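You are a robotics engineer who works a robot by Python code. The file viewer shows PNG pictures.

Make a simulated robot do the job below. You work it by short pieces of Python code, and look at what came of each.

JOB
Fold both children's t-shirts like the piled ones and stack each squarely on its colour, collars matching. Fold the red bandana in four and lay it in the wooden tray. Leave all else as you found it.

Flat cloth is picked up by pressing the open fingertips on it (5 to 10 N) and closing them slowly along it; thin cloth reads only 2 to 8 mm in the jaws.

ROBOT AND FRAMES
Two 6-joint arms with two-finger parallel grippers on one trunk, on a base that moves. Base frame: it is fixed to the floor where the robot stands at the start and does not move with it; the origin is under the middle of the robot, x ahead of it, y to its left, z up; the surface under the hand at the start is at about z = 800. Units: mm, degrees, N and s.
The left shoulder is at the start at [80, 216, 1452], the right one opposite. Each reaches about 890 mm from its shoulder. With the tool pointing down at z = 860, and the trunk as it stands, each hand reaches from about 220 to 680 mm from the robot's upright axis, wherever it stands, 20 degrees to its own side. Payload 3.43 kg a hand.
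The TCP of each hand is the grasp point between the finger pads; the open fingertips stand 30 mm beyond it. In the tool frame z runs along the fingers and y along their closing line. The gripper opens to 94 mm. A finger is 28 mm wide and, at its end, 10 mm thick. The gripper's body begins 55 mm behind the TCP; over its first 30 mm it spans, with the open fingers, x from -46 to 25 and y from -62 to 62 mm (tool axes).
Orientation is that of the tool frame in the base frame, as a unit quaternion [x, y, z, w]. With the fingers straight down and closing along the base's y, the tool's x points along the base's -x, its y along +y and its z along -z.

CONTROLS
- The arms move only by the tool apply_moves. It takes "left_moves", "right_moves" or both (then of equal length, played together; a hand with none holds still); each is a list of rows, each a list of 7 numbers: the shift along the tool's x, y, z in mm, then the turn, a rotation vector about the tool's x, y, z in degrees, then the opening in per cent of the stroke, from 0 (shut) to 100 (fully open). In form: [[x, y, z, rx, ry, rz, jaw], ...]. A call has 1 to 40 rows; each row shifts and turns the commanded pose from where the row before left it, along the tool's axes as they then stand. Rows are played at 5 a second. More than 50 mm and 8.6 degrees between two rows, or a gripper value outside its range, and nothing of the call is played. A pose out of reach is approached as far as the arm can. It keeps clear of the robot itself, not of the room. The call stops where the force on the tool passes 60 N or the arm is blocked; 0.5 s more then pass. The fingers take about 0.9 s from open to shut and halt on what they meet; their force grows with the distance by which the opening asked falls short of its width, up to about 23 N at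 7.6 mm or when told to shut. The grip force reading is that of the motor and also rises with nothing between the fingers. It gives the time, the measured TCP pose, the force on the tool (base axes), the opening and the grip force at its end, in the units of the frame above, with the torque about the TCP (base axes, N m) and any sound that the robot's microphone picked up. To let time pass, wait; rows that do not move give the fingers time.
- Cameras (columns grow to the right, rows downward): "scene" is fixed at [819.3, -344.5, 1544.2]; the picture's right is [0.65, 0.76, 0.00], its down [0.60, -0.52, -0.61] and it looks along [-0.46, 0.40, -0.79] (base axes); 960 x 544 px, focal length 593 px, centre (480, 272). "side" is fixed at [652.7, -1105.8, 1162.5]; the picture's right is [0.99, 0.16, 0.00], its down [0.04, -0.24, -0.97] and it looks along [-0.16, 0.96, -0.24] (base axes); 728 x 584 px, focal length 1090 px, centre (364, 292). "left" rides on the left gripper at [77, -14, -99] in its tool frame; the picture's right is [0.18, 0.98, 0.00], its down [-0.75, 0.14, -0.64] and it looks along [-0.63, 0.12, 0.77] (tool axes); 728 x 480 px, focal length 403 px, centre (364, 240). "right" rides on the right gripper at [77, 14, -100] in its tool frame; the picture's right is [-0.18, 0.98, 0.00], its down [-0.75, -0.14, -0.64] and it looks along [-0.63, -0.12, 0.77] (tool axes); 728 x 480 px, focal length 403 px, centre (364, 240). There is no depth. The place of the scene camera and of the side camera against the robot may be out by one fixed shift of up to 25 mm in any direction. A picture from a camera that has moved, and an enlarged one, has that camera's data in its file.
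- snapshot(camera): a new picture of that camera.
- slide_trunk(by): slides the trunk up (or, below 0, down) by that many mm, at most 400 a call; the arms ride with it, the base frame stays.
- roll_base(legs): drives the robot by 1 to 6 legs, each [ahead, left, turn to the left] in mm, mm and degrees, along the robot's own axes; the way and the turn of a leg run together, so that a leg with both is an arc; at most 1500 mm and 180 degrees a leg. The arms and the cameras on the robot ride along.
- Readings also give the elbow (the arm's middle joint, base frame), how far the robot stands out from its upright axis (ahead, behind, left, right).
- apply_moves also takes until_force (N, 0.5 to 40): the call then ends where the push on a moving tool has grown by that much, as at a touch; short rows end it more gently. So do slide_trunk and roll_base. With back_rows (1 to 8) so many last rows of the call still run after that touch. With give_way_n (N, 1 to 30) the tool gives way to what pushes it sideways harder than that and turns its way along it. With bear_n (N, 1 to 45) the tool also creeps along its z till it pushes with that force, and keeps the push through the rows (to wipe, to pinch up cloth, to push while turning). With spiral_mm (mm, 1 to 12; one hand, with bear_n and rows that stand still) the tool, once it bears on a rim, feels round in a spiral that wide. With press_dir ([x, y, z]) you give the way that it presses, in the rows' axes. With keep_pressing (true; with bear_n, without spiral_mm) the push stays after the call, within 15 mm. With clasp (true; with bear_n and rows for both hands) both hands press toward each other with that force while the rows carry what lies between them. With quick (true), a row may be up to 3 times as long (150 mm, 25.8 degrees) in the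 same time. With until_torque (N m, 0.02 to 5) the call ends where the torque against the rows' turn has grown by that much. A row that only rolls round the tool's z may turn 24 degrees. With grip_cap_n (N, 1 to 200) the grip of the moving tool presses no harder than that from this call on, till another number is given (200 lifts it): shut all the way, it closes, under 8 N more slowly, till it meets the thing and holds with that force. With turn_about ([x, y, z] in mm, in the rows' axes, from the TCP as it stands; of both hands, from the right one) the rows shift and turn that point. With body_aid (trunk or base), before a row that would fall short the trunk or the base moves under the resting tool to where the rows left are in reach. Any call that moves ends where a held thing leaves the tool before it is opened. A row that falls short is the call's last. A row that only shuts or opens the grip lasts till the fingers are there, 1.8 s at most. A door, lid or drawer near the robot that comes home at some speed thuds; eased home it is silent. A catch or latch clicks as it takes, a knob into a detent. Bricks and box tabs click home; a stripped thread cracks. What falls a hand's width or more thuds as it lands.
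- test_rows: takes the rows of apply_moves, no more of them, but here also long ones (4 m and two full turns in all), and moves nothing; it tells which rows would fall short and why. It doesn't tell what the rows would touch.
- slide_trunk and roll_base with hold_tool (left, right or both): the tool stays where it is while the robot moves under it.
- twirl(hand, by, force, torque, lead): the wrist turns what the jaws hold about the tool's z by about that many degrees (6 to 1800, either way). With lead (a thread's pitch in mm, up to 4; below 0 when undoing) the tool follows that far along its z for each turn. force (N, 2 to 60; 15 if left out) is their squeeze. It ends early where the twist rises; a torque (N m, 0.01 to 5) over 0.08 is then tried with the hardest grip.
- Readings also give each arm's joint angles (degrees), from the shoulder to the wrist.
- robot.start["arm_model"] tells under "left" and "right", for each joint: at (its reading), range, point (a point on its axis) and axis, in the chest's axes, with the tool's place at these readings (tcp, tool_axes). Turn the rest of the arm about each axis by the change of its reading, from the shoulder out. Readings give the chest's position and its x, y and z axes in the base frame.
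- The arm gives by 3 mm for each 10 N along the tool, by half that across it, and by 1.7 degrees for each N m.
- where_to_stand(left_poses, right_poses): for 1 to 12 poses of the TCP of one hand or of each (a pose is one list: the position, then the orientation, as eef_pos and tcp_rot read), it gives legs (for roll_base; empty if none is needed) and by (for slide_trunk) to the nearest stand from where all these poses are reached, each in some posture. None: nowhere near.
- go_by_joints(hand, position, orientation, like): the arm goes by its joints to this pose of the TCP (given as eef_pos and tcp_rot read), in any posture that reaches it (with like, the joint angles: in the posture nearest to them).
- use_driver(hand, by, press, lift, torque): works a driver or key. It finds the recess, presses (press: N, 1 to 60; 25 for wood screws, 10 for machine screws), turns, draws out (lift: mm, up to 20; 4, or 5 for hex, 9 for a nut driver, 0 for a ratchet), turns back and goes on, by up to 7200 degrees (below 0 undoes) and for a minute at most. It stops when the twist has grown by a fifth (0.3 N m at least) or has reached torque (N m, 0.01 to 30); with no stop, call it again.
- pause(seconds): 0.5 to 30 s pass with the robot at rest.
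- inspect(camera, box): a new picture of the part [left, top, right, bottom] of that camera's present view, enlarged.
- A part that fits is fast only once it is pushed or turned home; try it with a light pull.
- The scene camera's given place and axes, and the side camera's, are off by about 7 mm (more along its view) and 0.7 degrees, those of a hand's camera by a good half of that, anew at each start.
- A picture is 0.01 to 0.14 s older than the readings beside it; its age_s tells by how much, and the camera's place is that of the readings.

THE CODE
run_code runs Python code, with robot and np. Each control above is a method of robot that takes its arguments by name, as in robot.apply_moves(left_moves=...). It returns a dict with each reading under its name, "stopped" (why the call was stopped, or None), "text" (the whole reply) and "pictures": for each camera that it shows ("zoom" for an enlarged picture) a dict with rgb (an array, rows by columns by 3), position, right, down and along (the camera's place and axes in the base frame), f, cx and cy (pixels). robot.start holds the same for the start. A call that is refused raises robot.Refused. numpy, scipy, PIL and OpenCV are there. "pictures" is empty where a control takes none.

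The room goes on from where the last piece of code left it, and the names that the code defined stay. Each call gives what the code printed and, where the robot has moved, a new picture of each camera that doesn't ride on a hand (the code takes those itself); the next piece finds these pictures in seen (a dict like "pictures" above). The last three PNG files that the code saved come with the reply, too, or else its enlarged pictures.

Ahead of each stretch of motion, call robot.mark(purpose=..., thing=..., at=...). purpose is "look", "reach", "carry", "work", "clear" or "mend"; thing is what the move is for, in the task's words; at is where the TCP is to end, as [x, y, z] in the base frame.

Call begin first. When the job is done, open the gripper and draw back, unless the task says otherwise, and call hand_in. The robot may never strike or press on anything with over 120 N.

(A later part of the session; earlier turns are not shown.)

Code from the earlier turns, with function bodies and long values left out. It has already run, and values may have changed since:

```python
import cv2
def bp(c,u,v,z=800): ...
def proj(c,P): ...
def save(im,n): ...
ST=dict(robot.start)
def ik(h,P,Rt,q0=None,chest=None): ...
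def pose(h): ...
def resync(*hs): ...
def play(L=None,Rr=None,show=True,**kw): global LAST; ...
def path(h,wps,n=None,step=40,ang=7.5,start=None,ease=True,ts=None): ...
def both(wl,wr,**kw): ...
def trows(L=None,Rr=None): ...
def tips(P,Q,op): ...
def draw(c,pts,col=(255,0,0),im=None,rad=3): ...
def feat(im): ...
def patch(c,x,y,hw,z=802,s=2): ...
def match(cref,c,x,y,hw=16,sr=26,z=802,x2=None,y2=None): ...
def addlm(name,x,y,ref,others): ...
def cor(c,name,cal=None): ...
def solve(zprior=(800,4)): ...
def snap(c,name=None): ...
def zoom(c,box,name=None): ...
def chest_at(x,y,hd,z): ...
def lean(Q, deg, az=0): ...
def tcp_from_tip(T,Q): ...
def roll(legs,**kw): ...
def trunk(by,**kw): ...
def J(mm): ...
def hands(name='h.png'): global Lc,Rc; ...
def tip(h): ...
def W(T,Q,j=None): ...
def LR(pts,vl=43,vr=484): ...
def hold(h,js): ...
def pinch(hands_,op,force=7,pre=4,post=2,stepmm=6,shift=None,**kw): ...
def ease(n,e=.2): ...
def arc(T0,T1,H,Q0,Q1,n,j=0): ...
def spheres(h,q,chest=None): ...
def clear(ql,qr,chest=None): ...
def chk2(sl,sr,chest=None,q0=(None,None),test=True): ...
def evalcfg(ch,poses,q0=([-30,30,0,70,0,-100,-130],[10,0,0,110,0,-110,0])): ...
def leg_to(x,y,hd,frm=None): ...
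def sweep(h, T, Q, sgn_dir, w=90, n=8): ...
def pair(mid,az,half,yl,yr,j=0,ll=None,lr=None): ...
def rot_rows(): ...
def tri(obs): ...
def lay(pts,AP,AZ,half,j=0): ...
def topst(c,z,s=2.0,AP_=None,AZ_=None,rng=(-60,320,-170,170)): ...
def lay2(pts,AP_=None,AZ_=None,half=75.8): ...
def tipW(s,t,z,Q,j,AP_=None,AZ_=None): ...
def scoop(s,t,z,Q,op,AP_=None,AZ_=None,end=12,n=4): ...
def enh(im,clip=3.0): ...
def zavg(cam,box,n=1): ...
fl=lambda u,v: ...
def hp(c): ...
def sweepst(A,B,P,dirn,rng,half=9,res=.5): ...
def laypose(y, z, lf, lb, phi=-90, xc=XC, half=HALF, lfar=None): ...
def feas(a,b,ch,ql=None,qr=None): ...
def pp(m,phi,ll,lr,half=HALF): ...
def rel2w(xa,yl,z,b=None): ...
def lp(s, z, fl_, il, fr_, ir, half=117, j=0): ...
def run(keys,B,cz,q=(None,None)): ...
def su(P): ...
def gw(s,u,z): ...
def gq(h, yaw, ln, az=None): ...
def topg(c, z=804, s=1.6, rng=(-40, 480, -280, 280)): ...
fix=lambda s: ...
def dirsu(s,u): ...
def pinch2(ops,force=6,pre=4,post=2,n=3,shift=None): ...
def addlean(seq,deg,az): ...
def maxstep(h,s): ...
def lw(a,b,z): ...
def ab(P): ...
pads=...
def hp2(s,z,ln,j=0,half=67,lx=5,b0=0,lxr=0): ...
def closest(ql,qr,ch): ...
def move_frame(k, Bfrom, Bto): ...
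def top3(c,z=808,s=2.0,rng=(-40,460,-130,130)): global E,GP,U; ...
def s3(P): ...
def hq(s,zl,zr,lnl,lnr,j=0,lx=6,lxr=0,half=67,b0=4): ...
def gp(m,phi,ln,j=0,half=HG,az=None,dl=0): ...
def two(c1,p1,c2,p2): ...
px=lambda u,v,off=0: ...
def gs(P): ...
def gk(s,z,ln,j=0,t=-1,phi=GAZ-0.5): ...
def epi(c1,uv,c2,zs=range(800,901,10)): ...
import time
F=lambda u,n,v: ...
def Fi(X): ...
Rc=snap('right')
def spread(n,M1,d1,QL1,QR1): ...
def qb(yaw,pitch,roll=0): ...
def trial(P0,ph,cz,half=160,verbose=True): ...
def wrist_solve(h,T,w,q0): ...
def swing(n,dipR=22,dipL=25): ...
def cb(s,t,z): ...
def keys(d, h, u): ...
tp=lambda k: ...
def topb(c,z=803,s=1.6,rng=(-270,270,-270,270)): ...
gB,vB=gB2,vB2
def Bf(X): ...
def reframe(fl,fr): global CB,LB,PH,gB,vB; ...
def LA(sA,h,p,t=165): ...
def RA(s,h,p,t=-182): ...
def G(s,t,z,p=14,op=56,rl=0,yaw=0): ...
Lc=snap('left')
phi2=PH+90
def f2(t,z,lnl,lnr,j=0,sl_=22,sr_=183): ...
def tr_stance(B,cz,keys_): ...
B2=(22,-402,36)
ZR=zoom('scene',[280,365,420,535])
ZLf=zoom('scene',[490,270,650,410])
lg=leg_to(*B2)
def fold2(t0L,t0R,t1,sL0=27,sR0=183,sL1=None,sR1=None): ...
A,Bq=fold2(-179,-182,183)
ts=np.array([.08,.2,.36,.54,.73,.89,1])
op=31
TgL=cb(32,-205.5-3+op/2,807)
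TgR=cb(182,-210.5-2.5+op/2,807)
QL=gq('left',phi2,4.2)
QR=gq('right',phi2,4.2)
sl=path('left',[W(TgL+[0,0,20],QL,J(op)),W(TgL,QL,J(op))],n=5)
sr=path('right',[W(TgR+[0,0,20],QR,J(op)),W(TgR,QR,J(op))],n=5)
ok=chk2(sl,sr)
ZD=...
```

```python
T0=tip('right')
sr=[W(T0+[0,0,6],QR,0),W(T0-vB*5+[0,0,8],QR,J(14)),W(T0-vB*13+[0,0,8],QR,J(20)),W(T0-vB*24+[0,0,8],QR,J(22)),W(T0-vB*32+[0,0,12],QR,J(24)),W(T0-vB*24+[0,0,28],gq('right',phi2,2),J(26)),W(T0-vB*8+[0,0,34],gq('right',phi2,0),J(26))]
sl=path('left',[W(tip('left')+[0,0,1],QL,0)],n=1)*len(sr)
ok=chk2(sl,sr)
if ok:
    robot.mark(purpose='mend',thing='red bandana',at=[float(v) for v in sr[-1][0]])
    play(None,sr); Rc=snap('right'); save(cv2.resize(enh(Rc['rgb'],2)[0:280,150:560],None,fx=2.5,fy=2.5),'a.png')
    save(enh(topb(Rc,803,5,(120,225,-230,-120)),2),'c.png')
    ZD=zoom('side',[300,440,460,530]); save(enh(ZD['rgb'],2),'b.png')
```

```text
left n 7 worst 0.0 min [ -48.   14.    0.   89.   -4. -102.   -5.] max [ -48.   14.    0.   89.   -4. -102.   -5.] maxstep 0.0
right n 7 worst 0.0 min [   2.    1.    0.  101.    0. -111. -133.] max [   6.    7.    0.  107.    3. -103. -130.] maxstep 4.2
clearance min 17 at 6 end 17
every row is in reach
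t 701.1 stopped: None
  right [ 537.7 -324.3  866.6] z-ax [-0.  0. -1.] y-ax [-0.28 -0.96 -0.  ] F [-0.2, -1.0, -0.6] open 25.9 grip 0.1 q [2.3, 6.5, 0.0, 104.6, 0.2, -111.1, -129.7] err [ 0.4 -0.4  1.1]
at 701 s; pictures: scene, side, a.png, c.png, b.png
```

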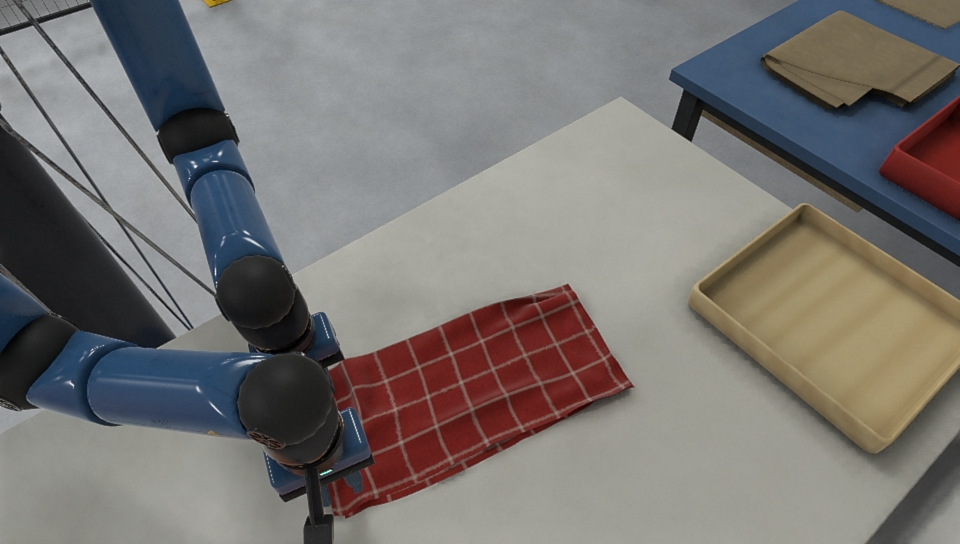

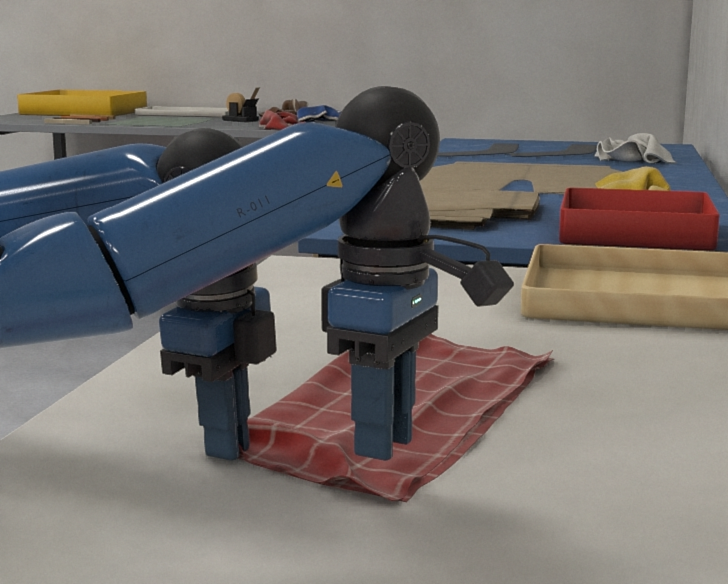

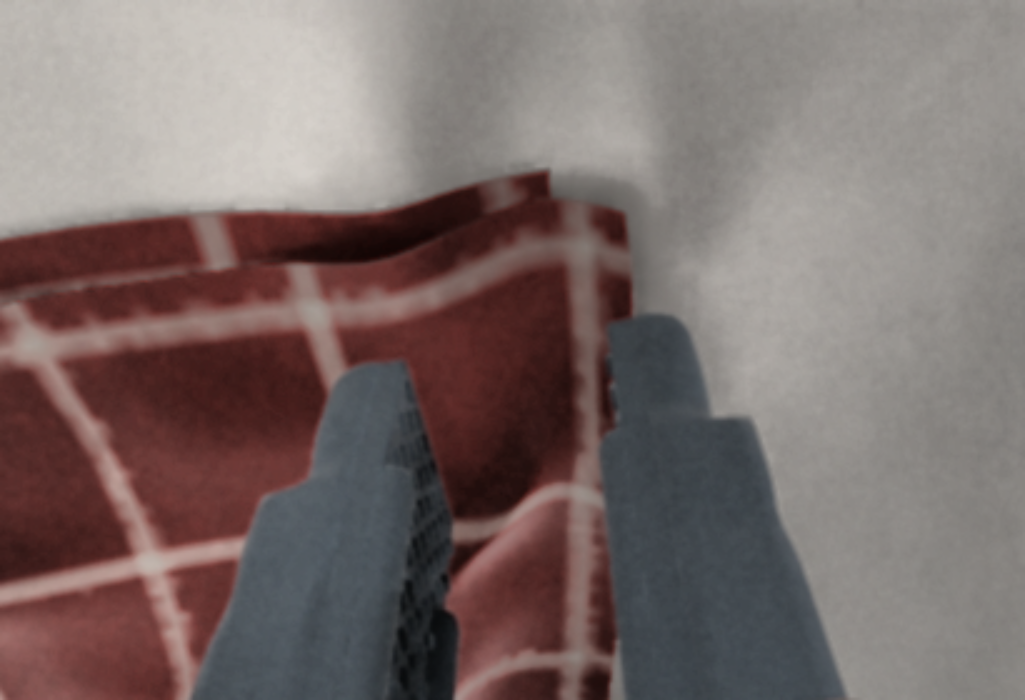

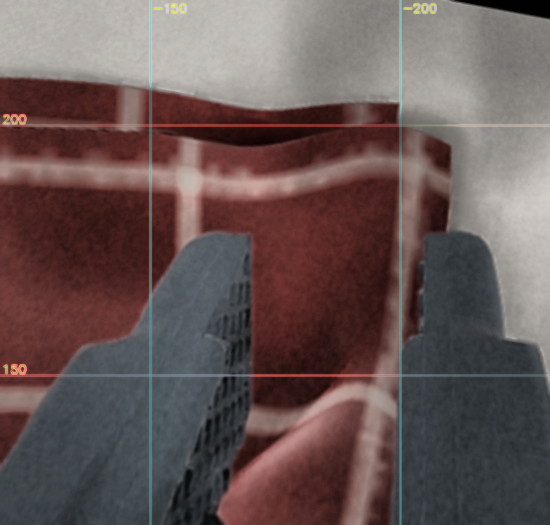

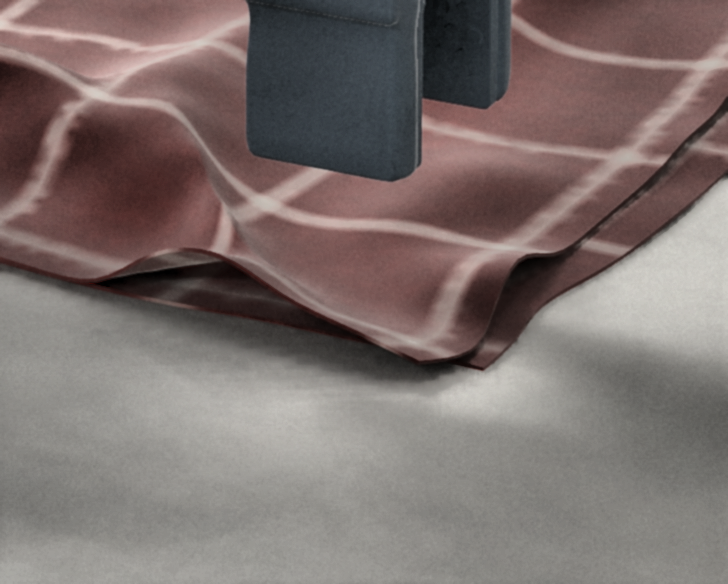

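```python
resync('right'); op=26; QR=gq('right',phi2,0)
TgR=cb(182,-192.5+op/2,807.5)
sr=path('right',[W(TgR+[0,0,10],QR,J(op)),W(TgR,QR,J(op))],n=3)
robot.mark(purpose='reach',thing='red bandana',at=[float(v) for v in sr[-1][0]])
r=play(None,sr)
if not r['stopped']:
    pinch2({'right':op},force=7,shift={'right':vB*(op/2-2)})
b=zoom('right',[250,60,460,230]); save(enh(b['rgb'],2),'a.png'); print(Bf(tip('left')),Bf(tip('right')),ST['left_opening'])
ZD=zoom('side',[175,400,445,530]); save(enh(ZD['rgb'],2),'b.png')
```

```text
t 702.2 stopped: None
  right [ 540.6 -313.9  837.3] z-ax [-0.  0. -1.] y-ax [-0.28 -0.96 -0.  ] F [-0.3, 0.1, -0.6] open 25.9 grip 0.1 q [1.3, 6.8, 0.0, 98.8, 0.3, -105.7, -128.8] err [-0.5  0.  -0.2]
t 704.5 stopped: None
  right [ 544.  -303.6  831.8] z-ax [ 0.    0.01 -1.  ] y-ax [-0.29 -0.96 -0.01] F [-0.8, -0.5, 6.6] open 8.6 grip 23.5 q [0.3, 8.0, 0.0, 96.3, 0.2, -104.1, -127.3] err [-0.2 -0.2 -5.7]
[  32.2 -176.9  802.6] [ 181.8 -168.6  801.8] 1.9
at 705 s; pictures: scene, side, a.png, b.png
```

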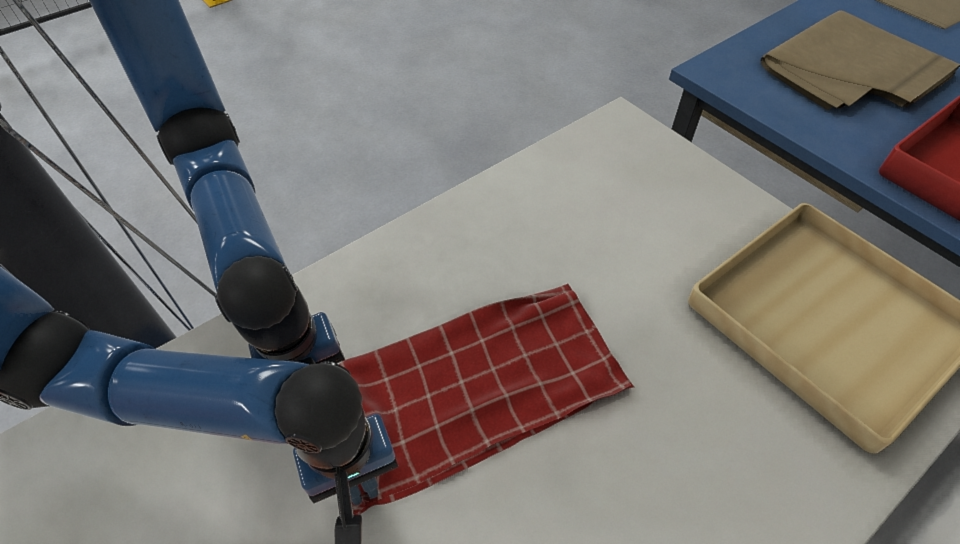

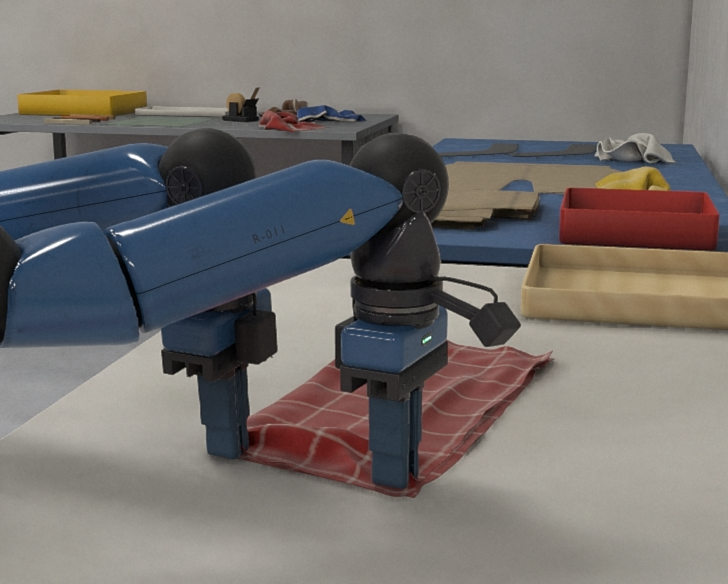

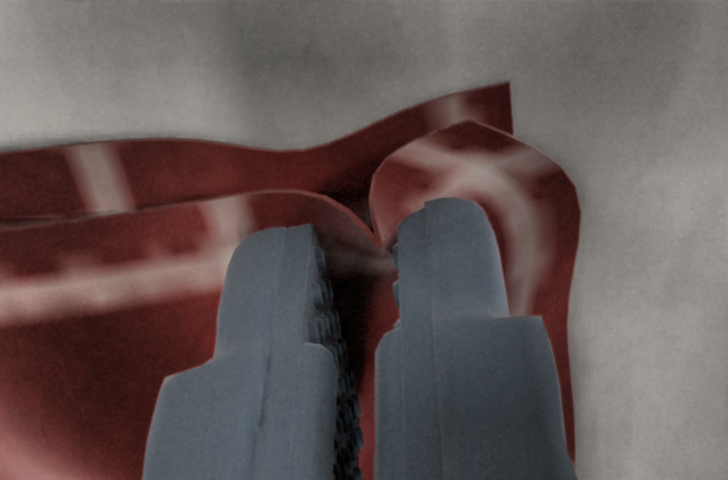

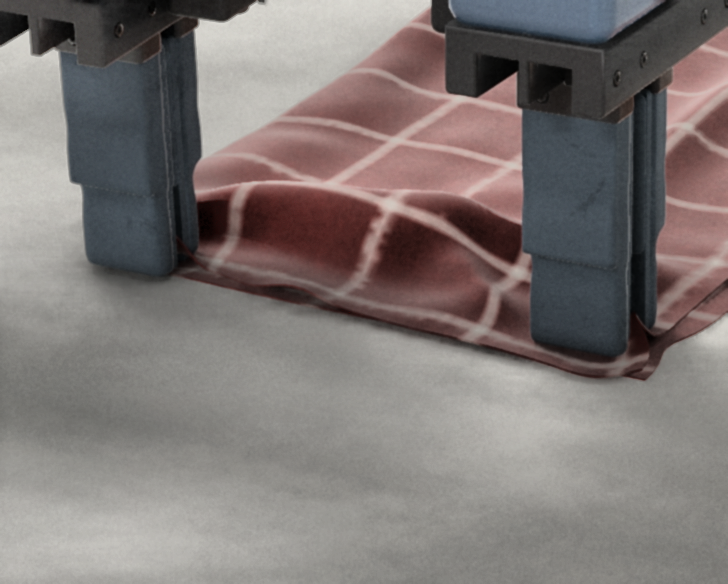

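```python
prof=[(-.955,.12,6,5),(-.80,.36,15,12),(-.46,.61,27,20),(0,.72,32,30),(.45,.63,31,35),(.77,.40,27,38),(.91,.20,24,39)]
def arck(prof,rL=192,rR=166,sL=32,sR=182,t0=-0.5):
    A=[];B=[]
    for c,h,l1,l2 in prof:
        u=(c+1)/2
        A.append(W(cb(sL,t0+c*rL,803+h*rL),gq('left',phi2,l1,az=phi2-18*np.sin(np.pi*min(1,u*1.3))),0))
        B.append(W(cb(sR,t0+c*rR,803+h*(rR+8)),gq('right',phi2,l2),0))
    return A,B
A,Bq=arck(prof); ts=np.array([.09,.21,.37,.55,.73,.89,1])
sl=path('left',A,n=26,ts=ts); sr=path('right',Bq,n=26,ts=ts)
print(maxstep('left',sl),maxstep('right',sr)); ok=chk2(sl,sr)
if ok:
    robot.mark(purpose='work',thing='red bandana',at=[float(v) for v in (sl[-1][0]+sr[-1][0])/2])
    r=play(sl,sr); time.sleep(.3); Sc=snap('scene'); save(topb(Sc),'t.png'); hands('h.png')
    ZS=zoom('scene',[410,240,690,480]); save(enh(ZS['rgb'],2),'a.png')
```

```text
(np.float64(20.7), np.float64(3.2)) (np.float64(18.1), np.float64(2.4))
left n 26 worst 0.0 min [ -51.   13.    0.   66.  -28. -110.  -35.] max [-18.  31.   0. 107.  -5. -83.  -4.] maxstep 4.2
right n 26 worst 0.0 min [ -11.    7.    0.   53.    1. -105. -128.] max [   2.   34.    0.  107.   21.  -54. -119.] maxstep 5.1
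clearance min 6 at 2 end 59
every row is in reach
t 710.2 stopped: None
  left [496.2  56.2 868.7] z-ax [ 0.11  0.39 -0.91] y-ax [0.26 0.87 0.41] F [1.1, 0.2, 0.0] open 1.9 grip 22.0 q [-17.9, 30.9, 0.0, 65.9, -19.9, -83.5, -34.7] err [ 1.3 -0.  -0.1]
  right [628.9 -14.5 860.4] z-ax [ 0.18  0.6  -0.78] y-ax [-0.22 -0.75 -0.63] F [-0.6, -0.3, -0.1] open 1.9 grip 9.6 q [-10.9, 34.2, 0.0, 53.7, 20.5, -54.1, -123.8] err [-1.1  1.2 -0.7]
at 710 s; pictures: scene, side, t.png, h.png, a.png
```

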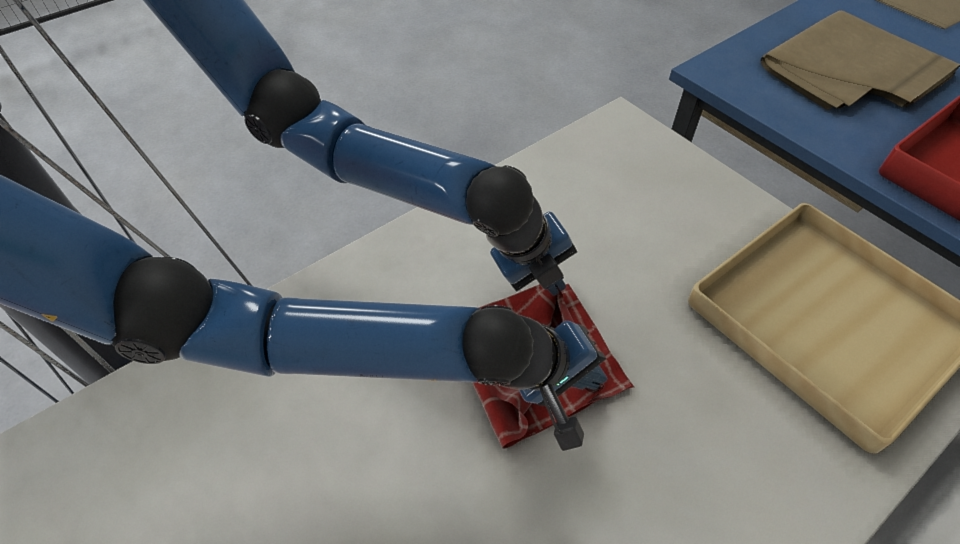

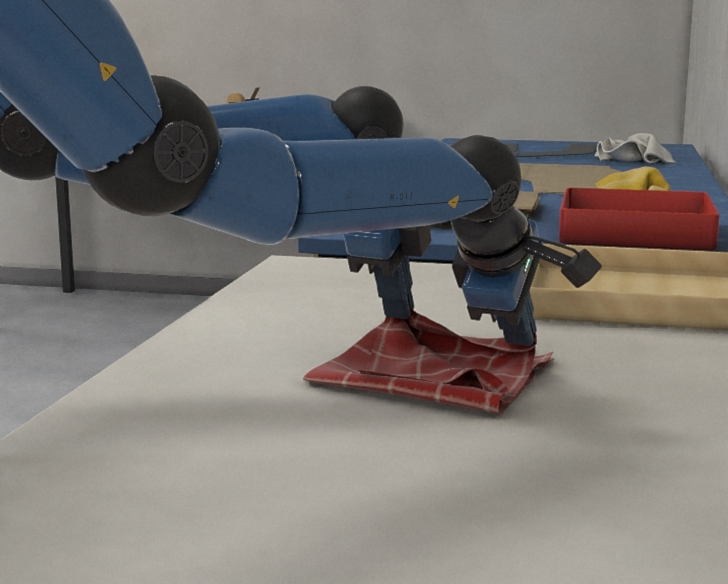

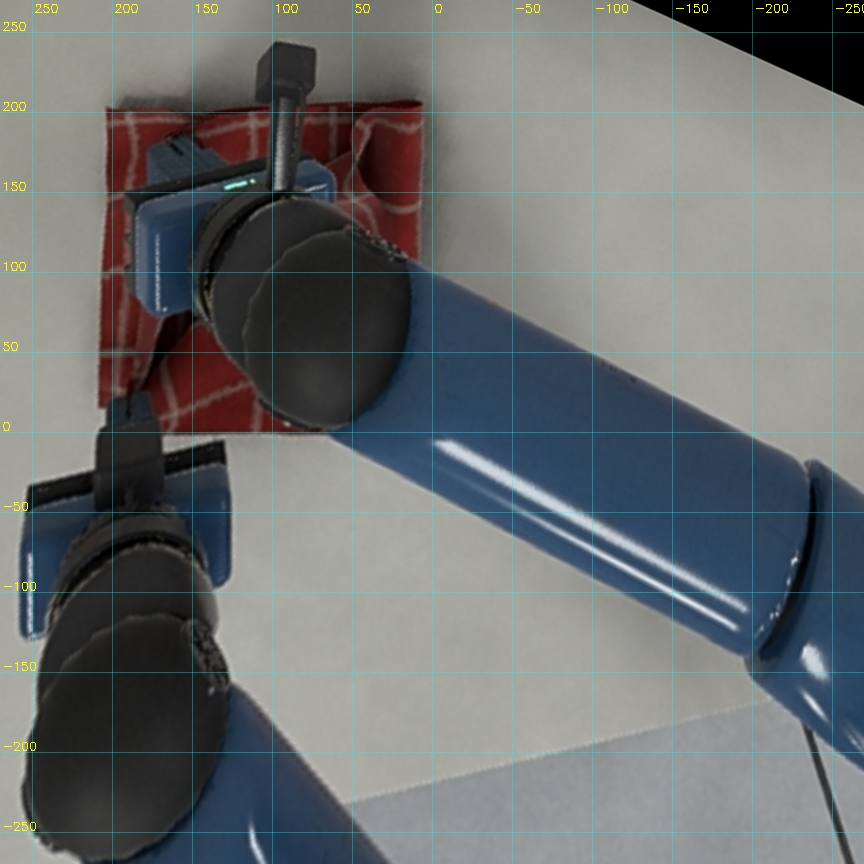

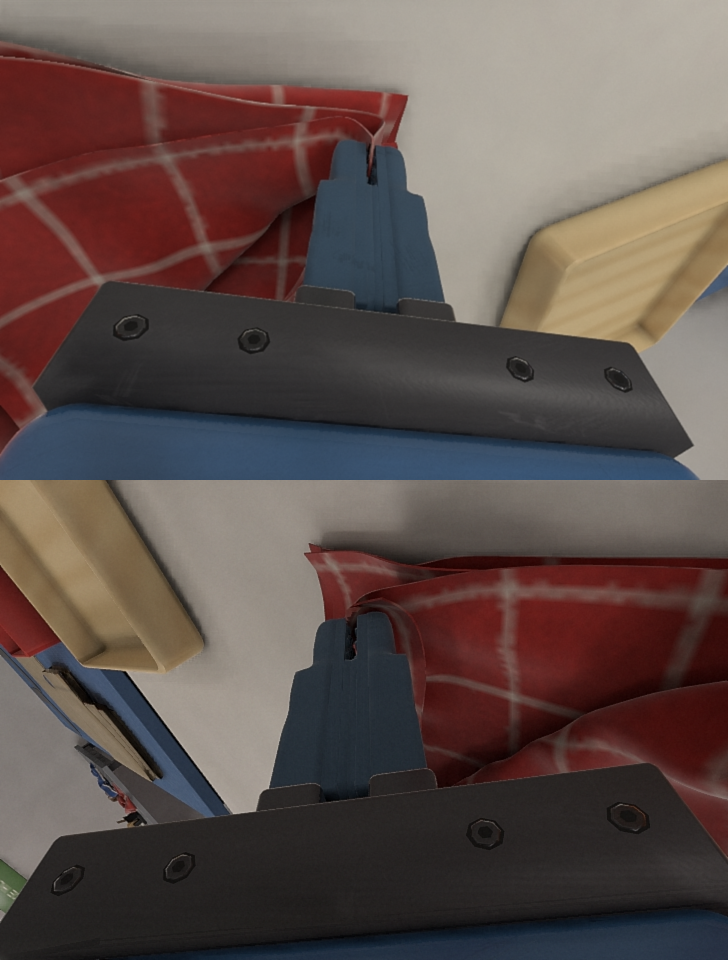

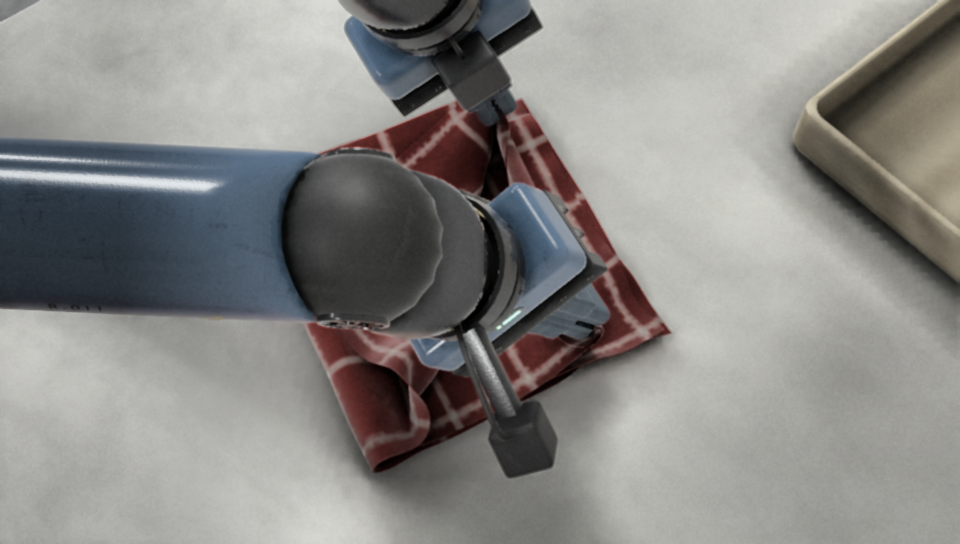

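```python
ZS=zoom('scene',[465,365,565,455]); save(enh(ZS['rgb'],2),'a.png')
ZD=zoom('side',[340,300,560,425]); save(enh(ZD['rgb'],2),'b.png')
b=zoom('right',[400,60,728,400]); save(enh(b['rgb'],2),'c.png')
```

```text
at 710 s; pictures: a.png, b.png, c.png
```

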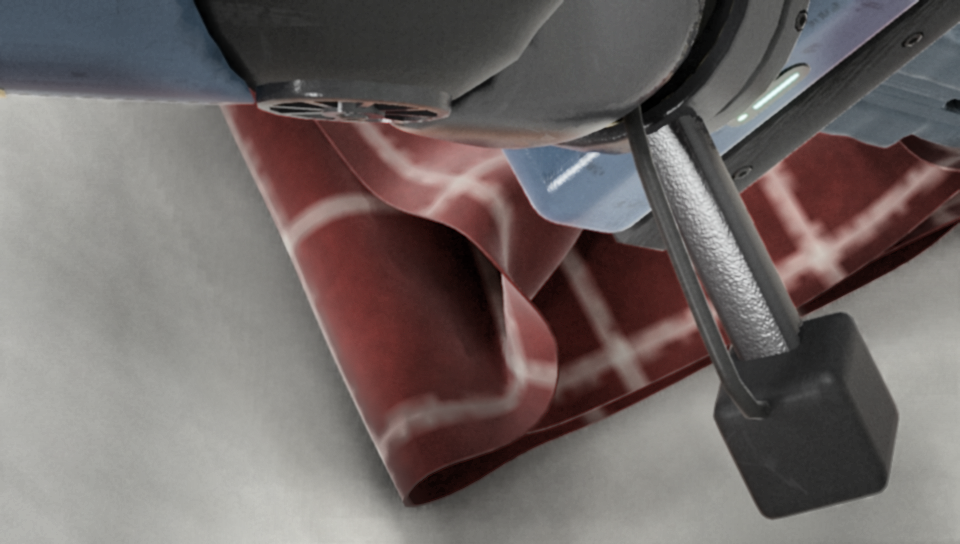

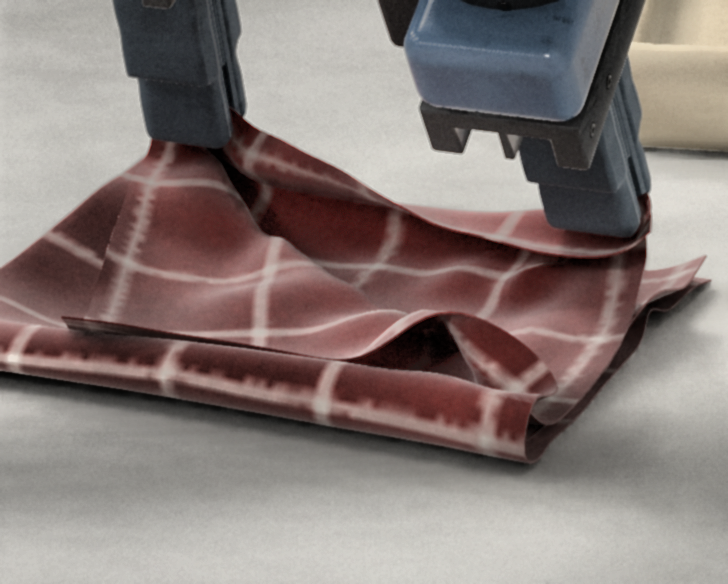

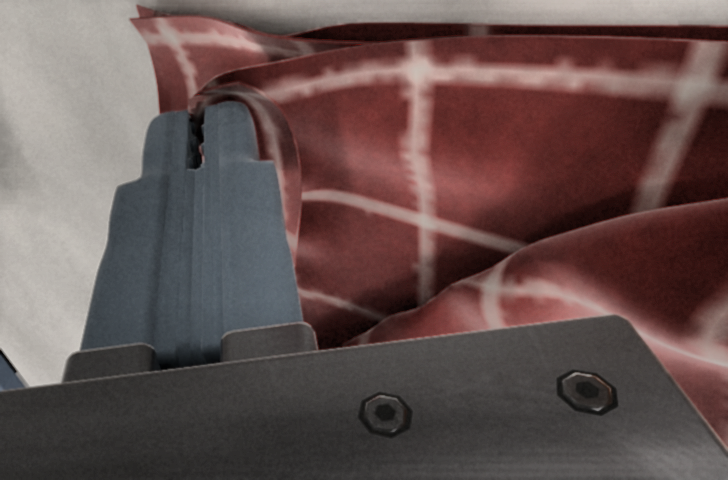

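```python
hands('h.png')
Sc=snap('scene'); Sd=snap('side')
c=proj(Sc,cb(100,100,805)); print(c)
Zs=zoom('scene',[c[0]-150,c[1]-100,c[0]+150,c[1]+70],'a.png')
c=proj(Sd,cb(100,100,825)); print(c)
Zd=zoom('side',[c[0]-150,c[1]-110,c[0]+150,c[1]+90],'b.png')
print(Bf(tip('left')),Bf(tip('right')))
print({k:ST[k] for k in ST if 'open' in k or 'grip' in k or 'joint' in k})
```

```text
[530.07592184 352.93051311]
[430.41491063 349.11657709]
[ 33.  174.6 841.3] [180.5 151.3 837. ]
{'left_opening': 1.9, 'left_gripper_force': 22.0, 'left_joint angles': [-17.9, 30.9, 0.0, 65.9, -19.9, -83.5, -34.7], 'right_opening': 1.9, 'right_gripper_force': 9.6, 'right_joint angles': [-10.9, 34.2, 0.0, 53.7, 20.5, -54.1, -123.8], "right joints allow a turn about the tool's z of": [290.0, -40.0], "left joints allow a turn about the tool's z of": [130.0, -200.0]}
at 710 s; pictures: h.png, a.png, b.png
```

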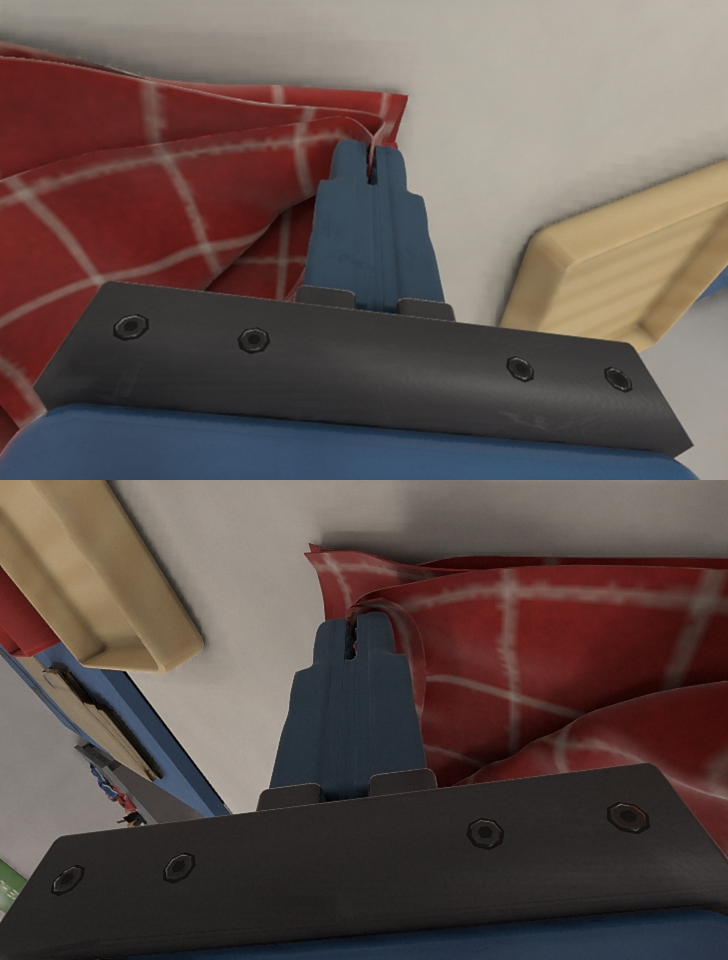

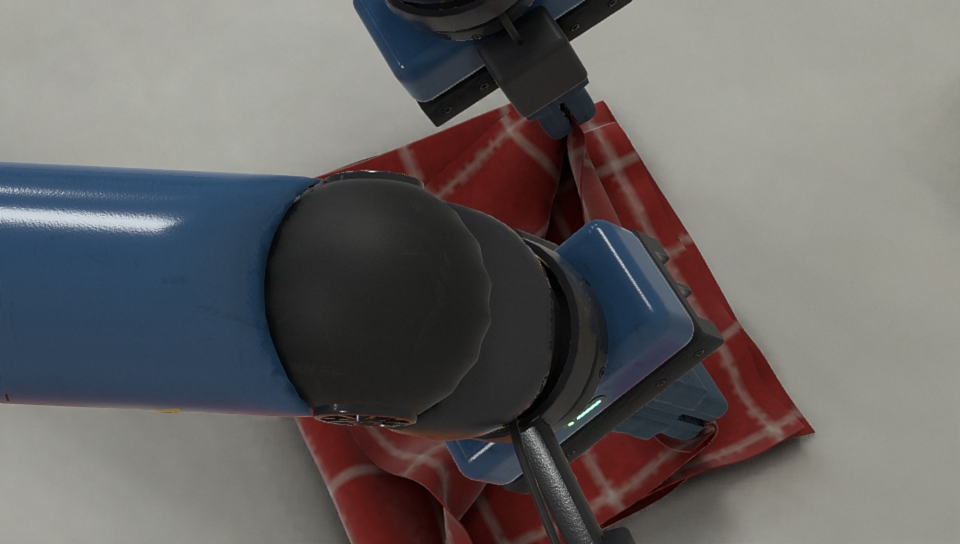

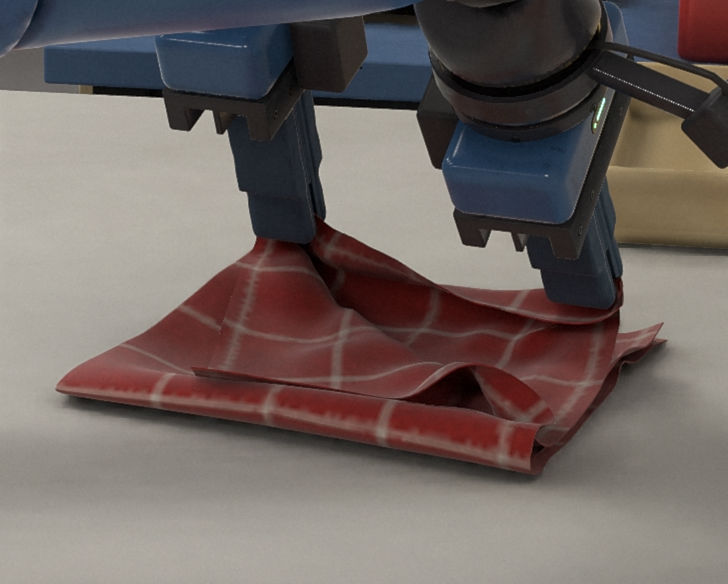

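```python
Z1=zoom('side',[295,330,425,400],'a.png')
Z2=zoom('side',[400,330,540,420],'b.png')
for z in (815,820,825,830): print(z,Bf(bp(Zd,192,368,z)),Bf(bp(Zd,465,366,z+12)),Bf(bp(Zd,57,388,z-12)),Bf(bp(Zd,533,470,z-15)))
```

```text
815 [ 51.9  30.4 815. ] [164.5  48.8 827. ] [ -2.8  14.  803. ] [205.   17.1 800. ]
820 [ 58.7  16.5 820. ] [169.8  34.1 832. ] [4.50e+00 8.00e-01 8.08e+02] [209.3   4.  805. ]
825 [ 65.5   2.7 825. ] [175.1  19.4 837. ] [ 11.9 -12.3 813. ] [213.7  -9.1 810. ]
830 [ 72.3 -11.2 830. ] [180.5   4.7 842. ] [ 19.2 -25.5 818. ] [218.  -22.2 815. ]
at 710 s; pictures: a.png, b.png
```

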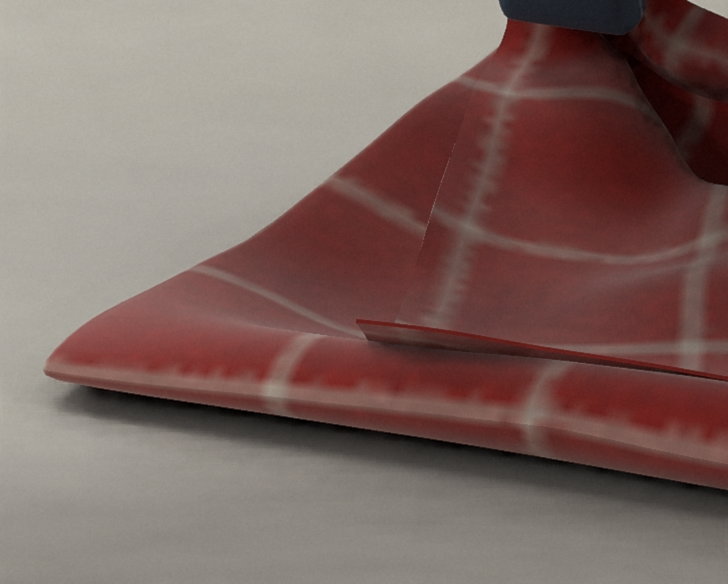

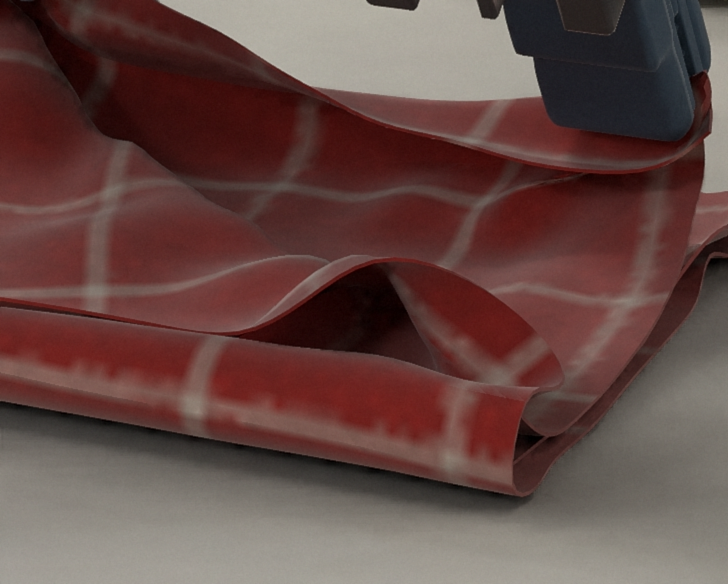

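```python
for ll in (24,10,0,-10):
    wl=W(cb(32,189,816),gq('left',phi2,ll),0)
    ql,e=ik('left',wl[0],wl[1],None,None)
    for az,lr in ((73,0),(73,20),(35,0),(35,20),(35,40),(50,30)):
        wr=W(cb(66,28,812),gq('right',az,lr),0)
        qr,e2=ik('right',wr[0],wr[1],None,None)
        print(ll,az,lr,round(e,1),round(e2,1),round(clear(ql,qr)),np.round(qr))
```

```text
24 73 0 0.0 0.0 -29 [ -23.   30.    0.   66.    0.  -96. -104.]
24 73 20 0.0 0.0 32 [ -21.   16.    0.   85.    6.  -82. -106.]
24 35 0 0.0 0.0 -29 [-23.  30.   0.  66.   0. -96. -66.]
24 35 20 0.0 0.0 -2 [-27.  17.   0.  83.  -9. -83. -62.]
24 35 40 0.0 0.0 29 [-32.   7.   0.  90. -23. -63. -53.]
24 50 30 0.0 0.0 38 [-26.  10.   0.  90.  -6. -71. -78.]
10 73 0 0.0 0.0 17 [ -23.   30.    0.   66.    0.  -96. -104.]
10 73 20 0.0 0.0 57 [ -21.   16.    0.   85.    6.  -82. -106.]
10 35 0 0.0 0.0 17 [-23.  30.   0.  66.   0. -96. -66.]
10 35 20 0.0 0.0 36 [-27.  17.   0.  83.  -9. -83. -62.]
10 35 40 0.0 0.0 69 [-32.   7.   0.  90. -23. -63. -53.]
10 50 30 0.0 0.0 71 [-26.  10.   0.  90.  -6. -71. -78.]
0 73 0 0.0 0.0 39 [ -23.   30.    0.   66.    0.  -96. -104.]
0 73 20 0.0 0.0 77 [ -21.   16.    0.   85.    6.  -82. -106.]
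0 35 0 0.0 0.0 46 [-23.  30.   0.  66.   0. -96. -66.]
0 35 20 0.0 0.0 67 [-27.  17.   0.  83.  -9. -83. -62.]
0 35 40 0.0 0.0 102 [-32.   7.   0.  90. -23. -63. -53.]
0 50 30 0.0 0.0 92 [-26.  10.   0.  90.  -6. -71. -78.]
-10 73 0 12.2 0.0 54 [ -23.   30.    0.   66.    0.  -96. -104.]
-10 73 20 12.2 0.0 89 [ -21.   16.    0.   85.    6.  -82. -106.]
-10 35 0 12.2 0.0 68 [-23.  30.   0.  66.   0. -96. -66.]
-10 35 20 12.2 0.0 90 [-27.  17.   0.  83.  -9. -83. -62.]
-10 35 40 12.2 0.0 113 [-32.   7.   0.  90. -23. -63. -53.]
-10 50 30 12.2 0.0 104 [-26.  10.   0.  90.  -6. -71. -78.]
at 710 s; pictures: none, as the robot has not moved
```

```python
resync()
sl,sr=both([W(cb(32,186,826),gq('left',phi2,14),0),W(cb(32,191,815),gq('left',phi2,4),0)],
           [W(cb(182,160,826),gq('right',phi2,35),0),W(cb(182,165,817),gq('right',phi2,32),0)],step=10,ang=4)
e=sr[-1]
sr2=[(e[0],e[1],J(18))]*2
sr2+=path('right',[W(cb(182,180,816),gq('right',phi2,31),J(19)),W(cb(182,200,816),gq('right',phi2,29),J(20)),W(cb(182,213,835),gq('right',phi2,27),J(20)),W(cb(185,200,900),gq('right',60,20),J(28))],start=(e[0],e[1],J(18)),n=13,ts=[.25,.5,.7,1])
print(len(sl),maxstep(sr+sr2) if False else '')
ok=chk2(sl+[sl[-1]]*len(sr2),sr+sr2)
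if ok:
    robot.mark(purpose='work',thing='red bandana',at=list(sr2[-1][0]))
    play(sl,sr+sr2)
    hands('h.png')
    Sc=snap('scene'); Sd=snap('side')
    c=proj(Sc,cb(100,100,805)); Zs=zoom('scene',[c[0]-150,c[1]-100,c[0]+150,c[1]+70],'a.png')
    c=proj(Sd,cb(100,100,825)); Zd=zoom('side',[c[0]-150,c[1]-110,c[0]+150,c[1]+90],'b.png')
```

```text
6 
left n 21 worst 0.0 min [-17.  32.   0.  39. -19. -83. -42.] max [-10.  45.   0.  64.  -3. -82. -35.] maxstep 6.9
right n 21 worst 24.2 min [ -17.   35.    0.   12.    3.  -56. -125.] max [-11.  65.   0.  52.  20. -40. -98.] maxstep 8.5
clearance min 46 at 16 end 48
right hand would fall short: row 12, 13, 14, 15, 16 (row 12: the arm is stretched; short by 4.0 mm and 0.0 degrees; the last pose is in reach with the trunk moved by -50.0 mm; with body_aid the robot looks for a place from which the rows are in reach)
at 710 s; pictures: scene, side
```

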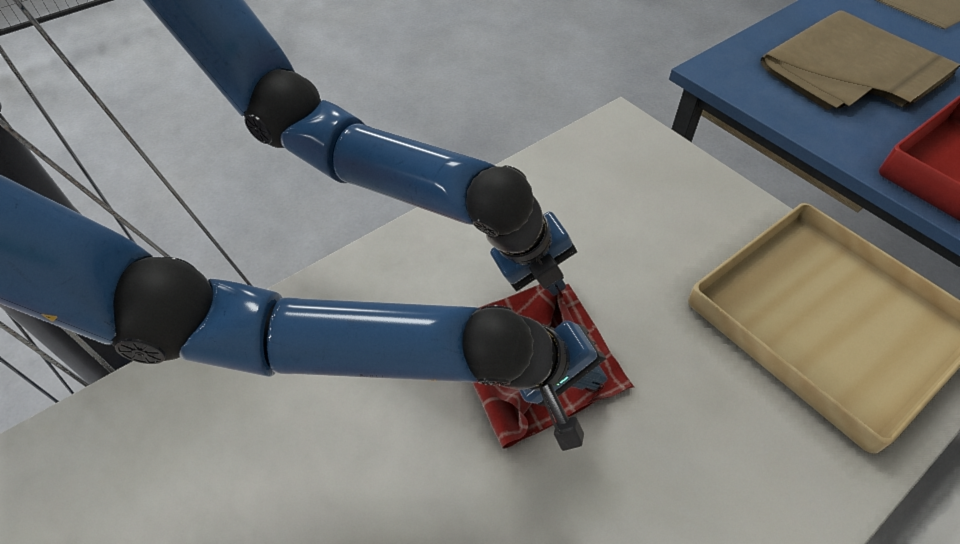

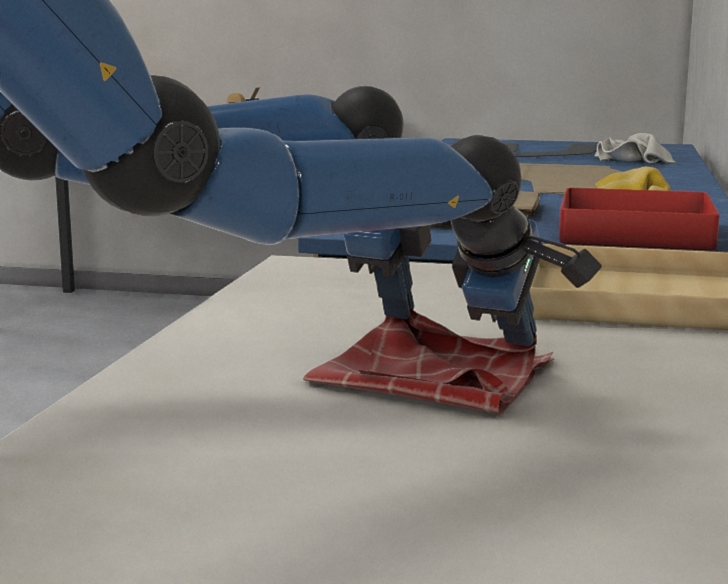

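```python
resync()
sl,sr=both([W(cb(32,186,826),gq('left',phi2,14),0),W(cb(32,191,815),gq('left',phi2,4),0)],
           [W(cb(182,160,828),gq('right',phi2,39),0),W(cb(182,165,820),gq('right',phi2,39),0)],step=10,ang=4)
e=sr[-1]
sr2=[(e[0],e[1],J(18))]*2
sr2+=path('right',[W(cb(182,180,819),gq('right',phi2,41),J(18)),W(cb(182,200,819.5),gq('right',phi2,44),J(18)),W(cb(182,212,838),gq('right',phi2,44),J(20)),W(cb(180,195,895),gq('right',62,34),J(28))],start=(e[0],e[1],J(18)),n=13,ts=[.25,.5,.7,1])
ok=chk2(sl+[sl[-1]]*len(sr2),sr+sr2)
if ok:
    robot.mark(purpose='work',thing='red bandana',at=list(sr2[-1][0]))
    play(sl,sr+sr2)
    hands('h.png')
    Sc=snap('scene'); Sd=snap('side')
    c=proj(Sc,cb(100,100,805)); Zs=zoom('scene',[c[0]-150,c[1]-100,c[0]+150,c[1]+70],'a.png')
    c=proj(Sd,cb(100,100,825)); Zd=zoom('side',[c[0]-150,c[1]-110,c[0]+150,c[1]+90],'b.png')
```

```text
left n 21 worst 0.0 min [-17.  32.   0.  39. -19. -83. -42.] max [-10.  45.   0.  64.  -3. -82. -35.] maxstep 6.9
right n 21 worst 1.0 min [ -16.   35.    0.   12.    7.  -59. -142.] max [ -11.   53.    0.   53.   37.  -29. -102.] maxstep 12.6
clearance min 49 at 20 end 49
every row is in reach
t 715.1 stopped: None
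  left [502.2  81.4 844.8] z-ax [ 0.02  0.07 -1.  ] y-ax [0.28 0.96 0.07] F [1.1, -0.3, 1.5] open 1.9 grip 22.2 q [-10.2, 44.8, 0.0, 39.7, -3.0, -82.0, -41.9] err [-0.4 -0.6 -0.1]
  right [638.1  30.4 920. ] z-ax [ 0.26  0.49 -0.83] y-ax [-0.39 -0.73 -0.56] F [-0.9, 0.0, -1.5] open 26.9 grip 0.1 q [-16.0, 43.7, 0.0, 49.3, 6.4, -59.6, -101.8] err [-0.2 -0.3  0.1]
at 715 s; pictures: scene, side, h.png, a.png, b.png
```

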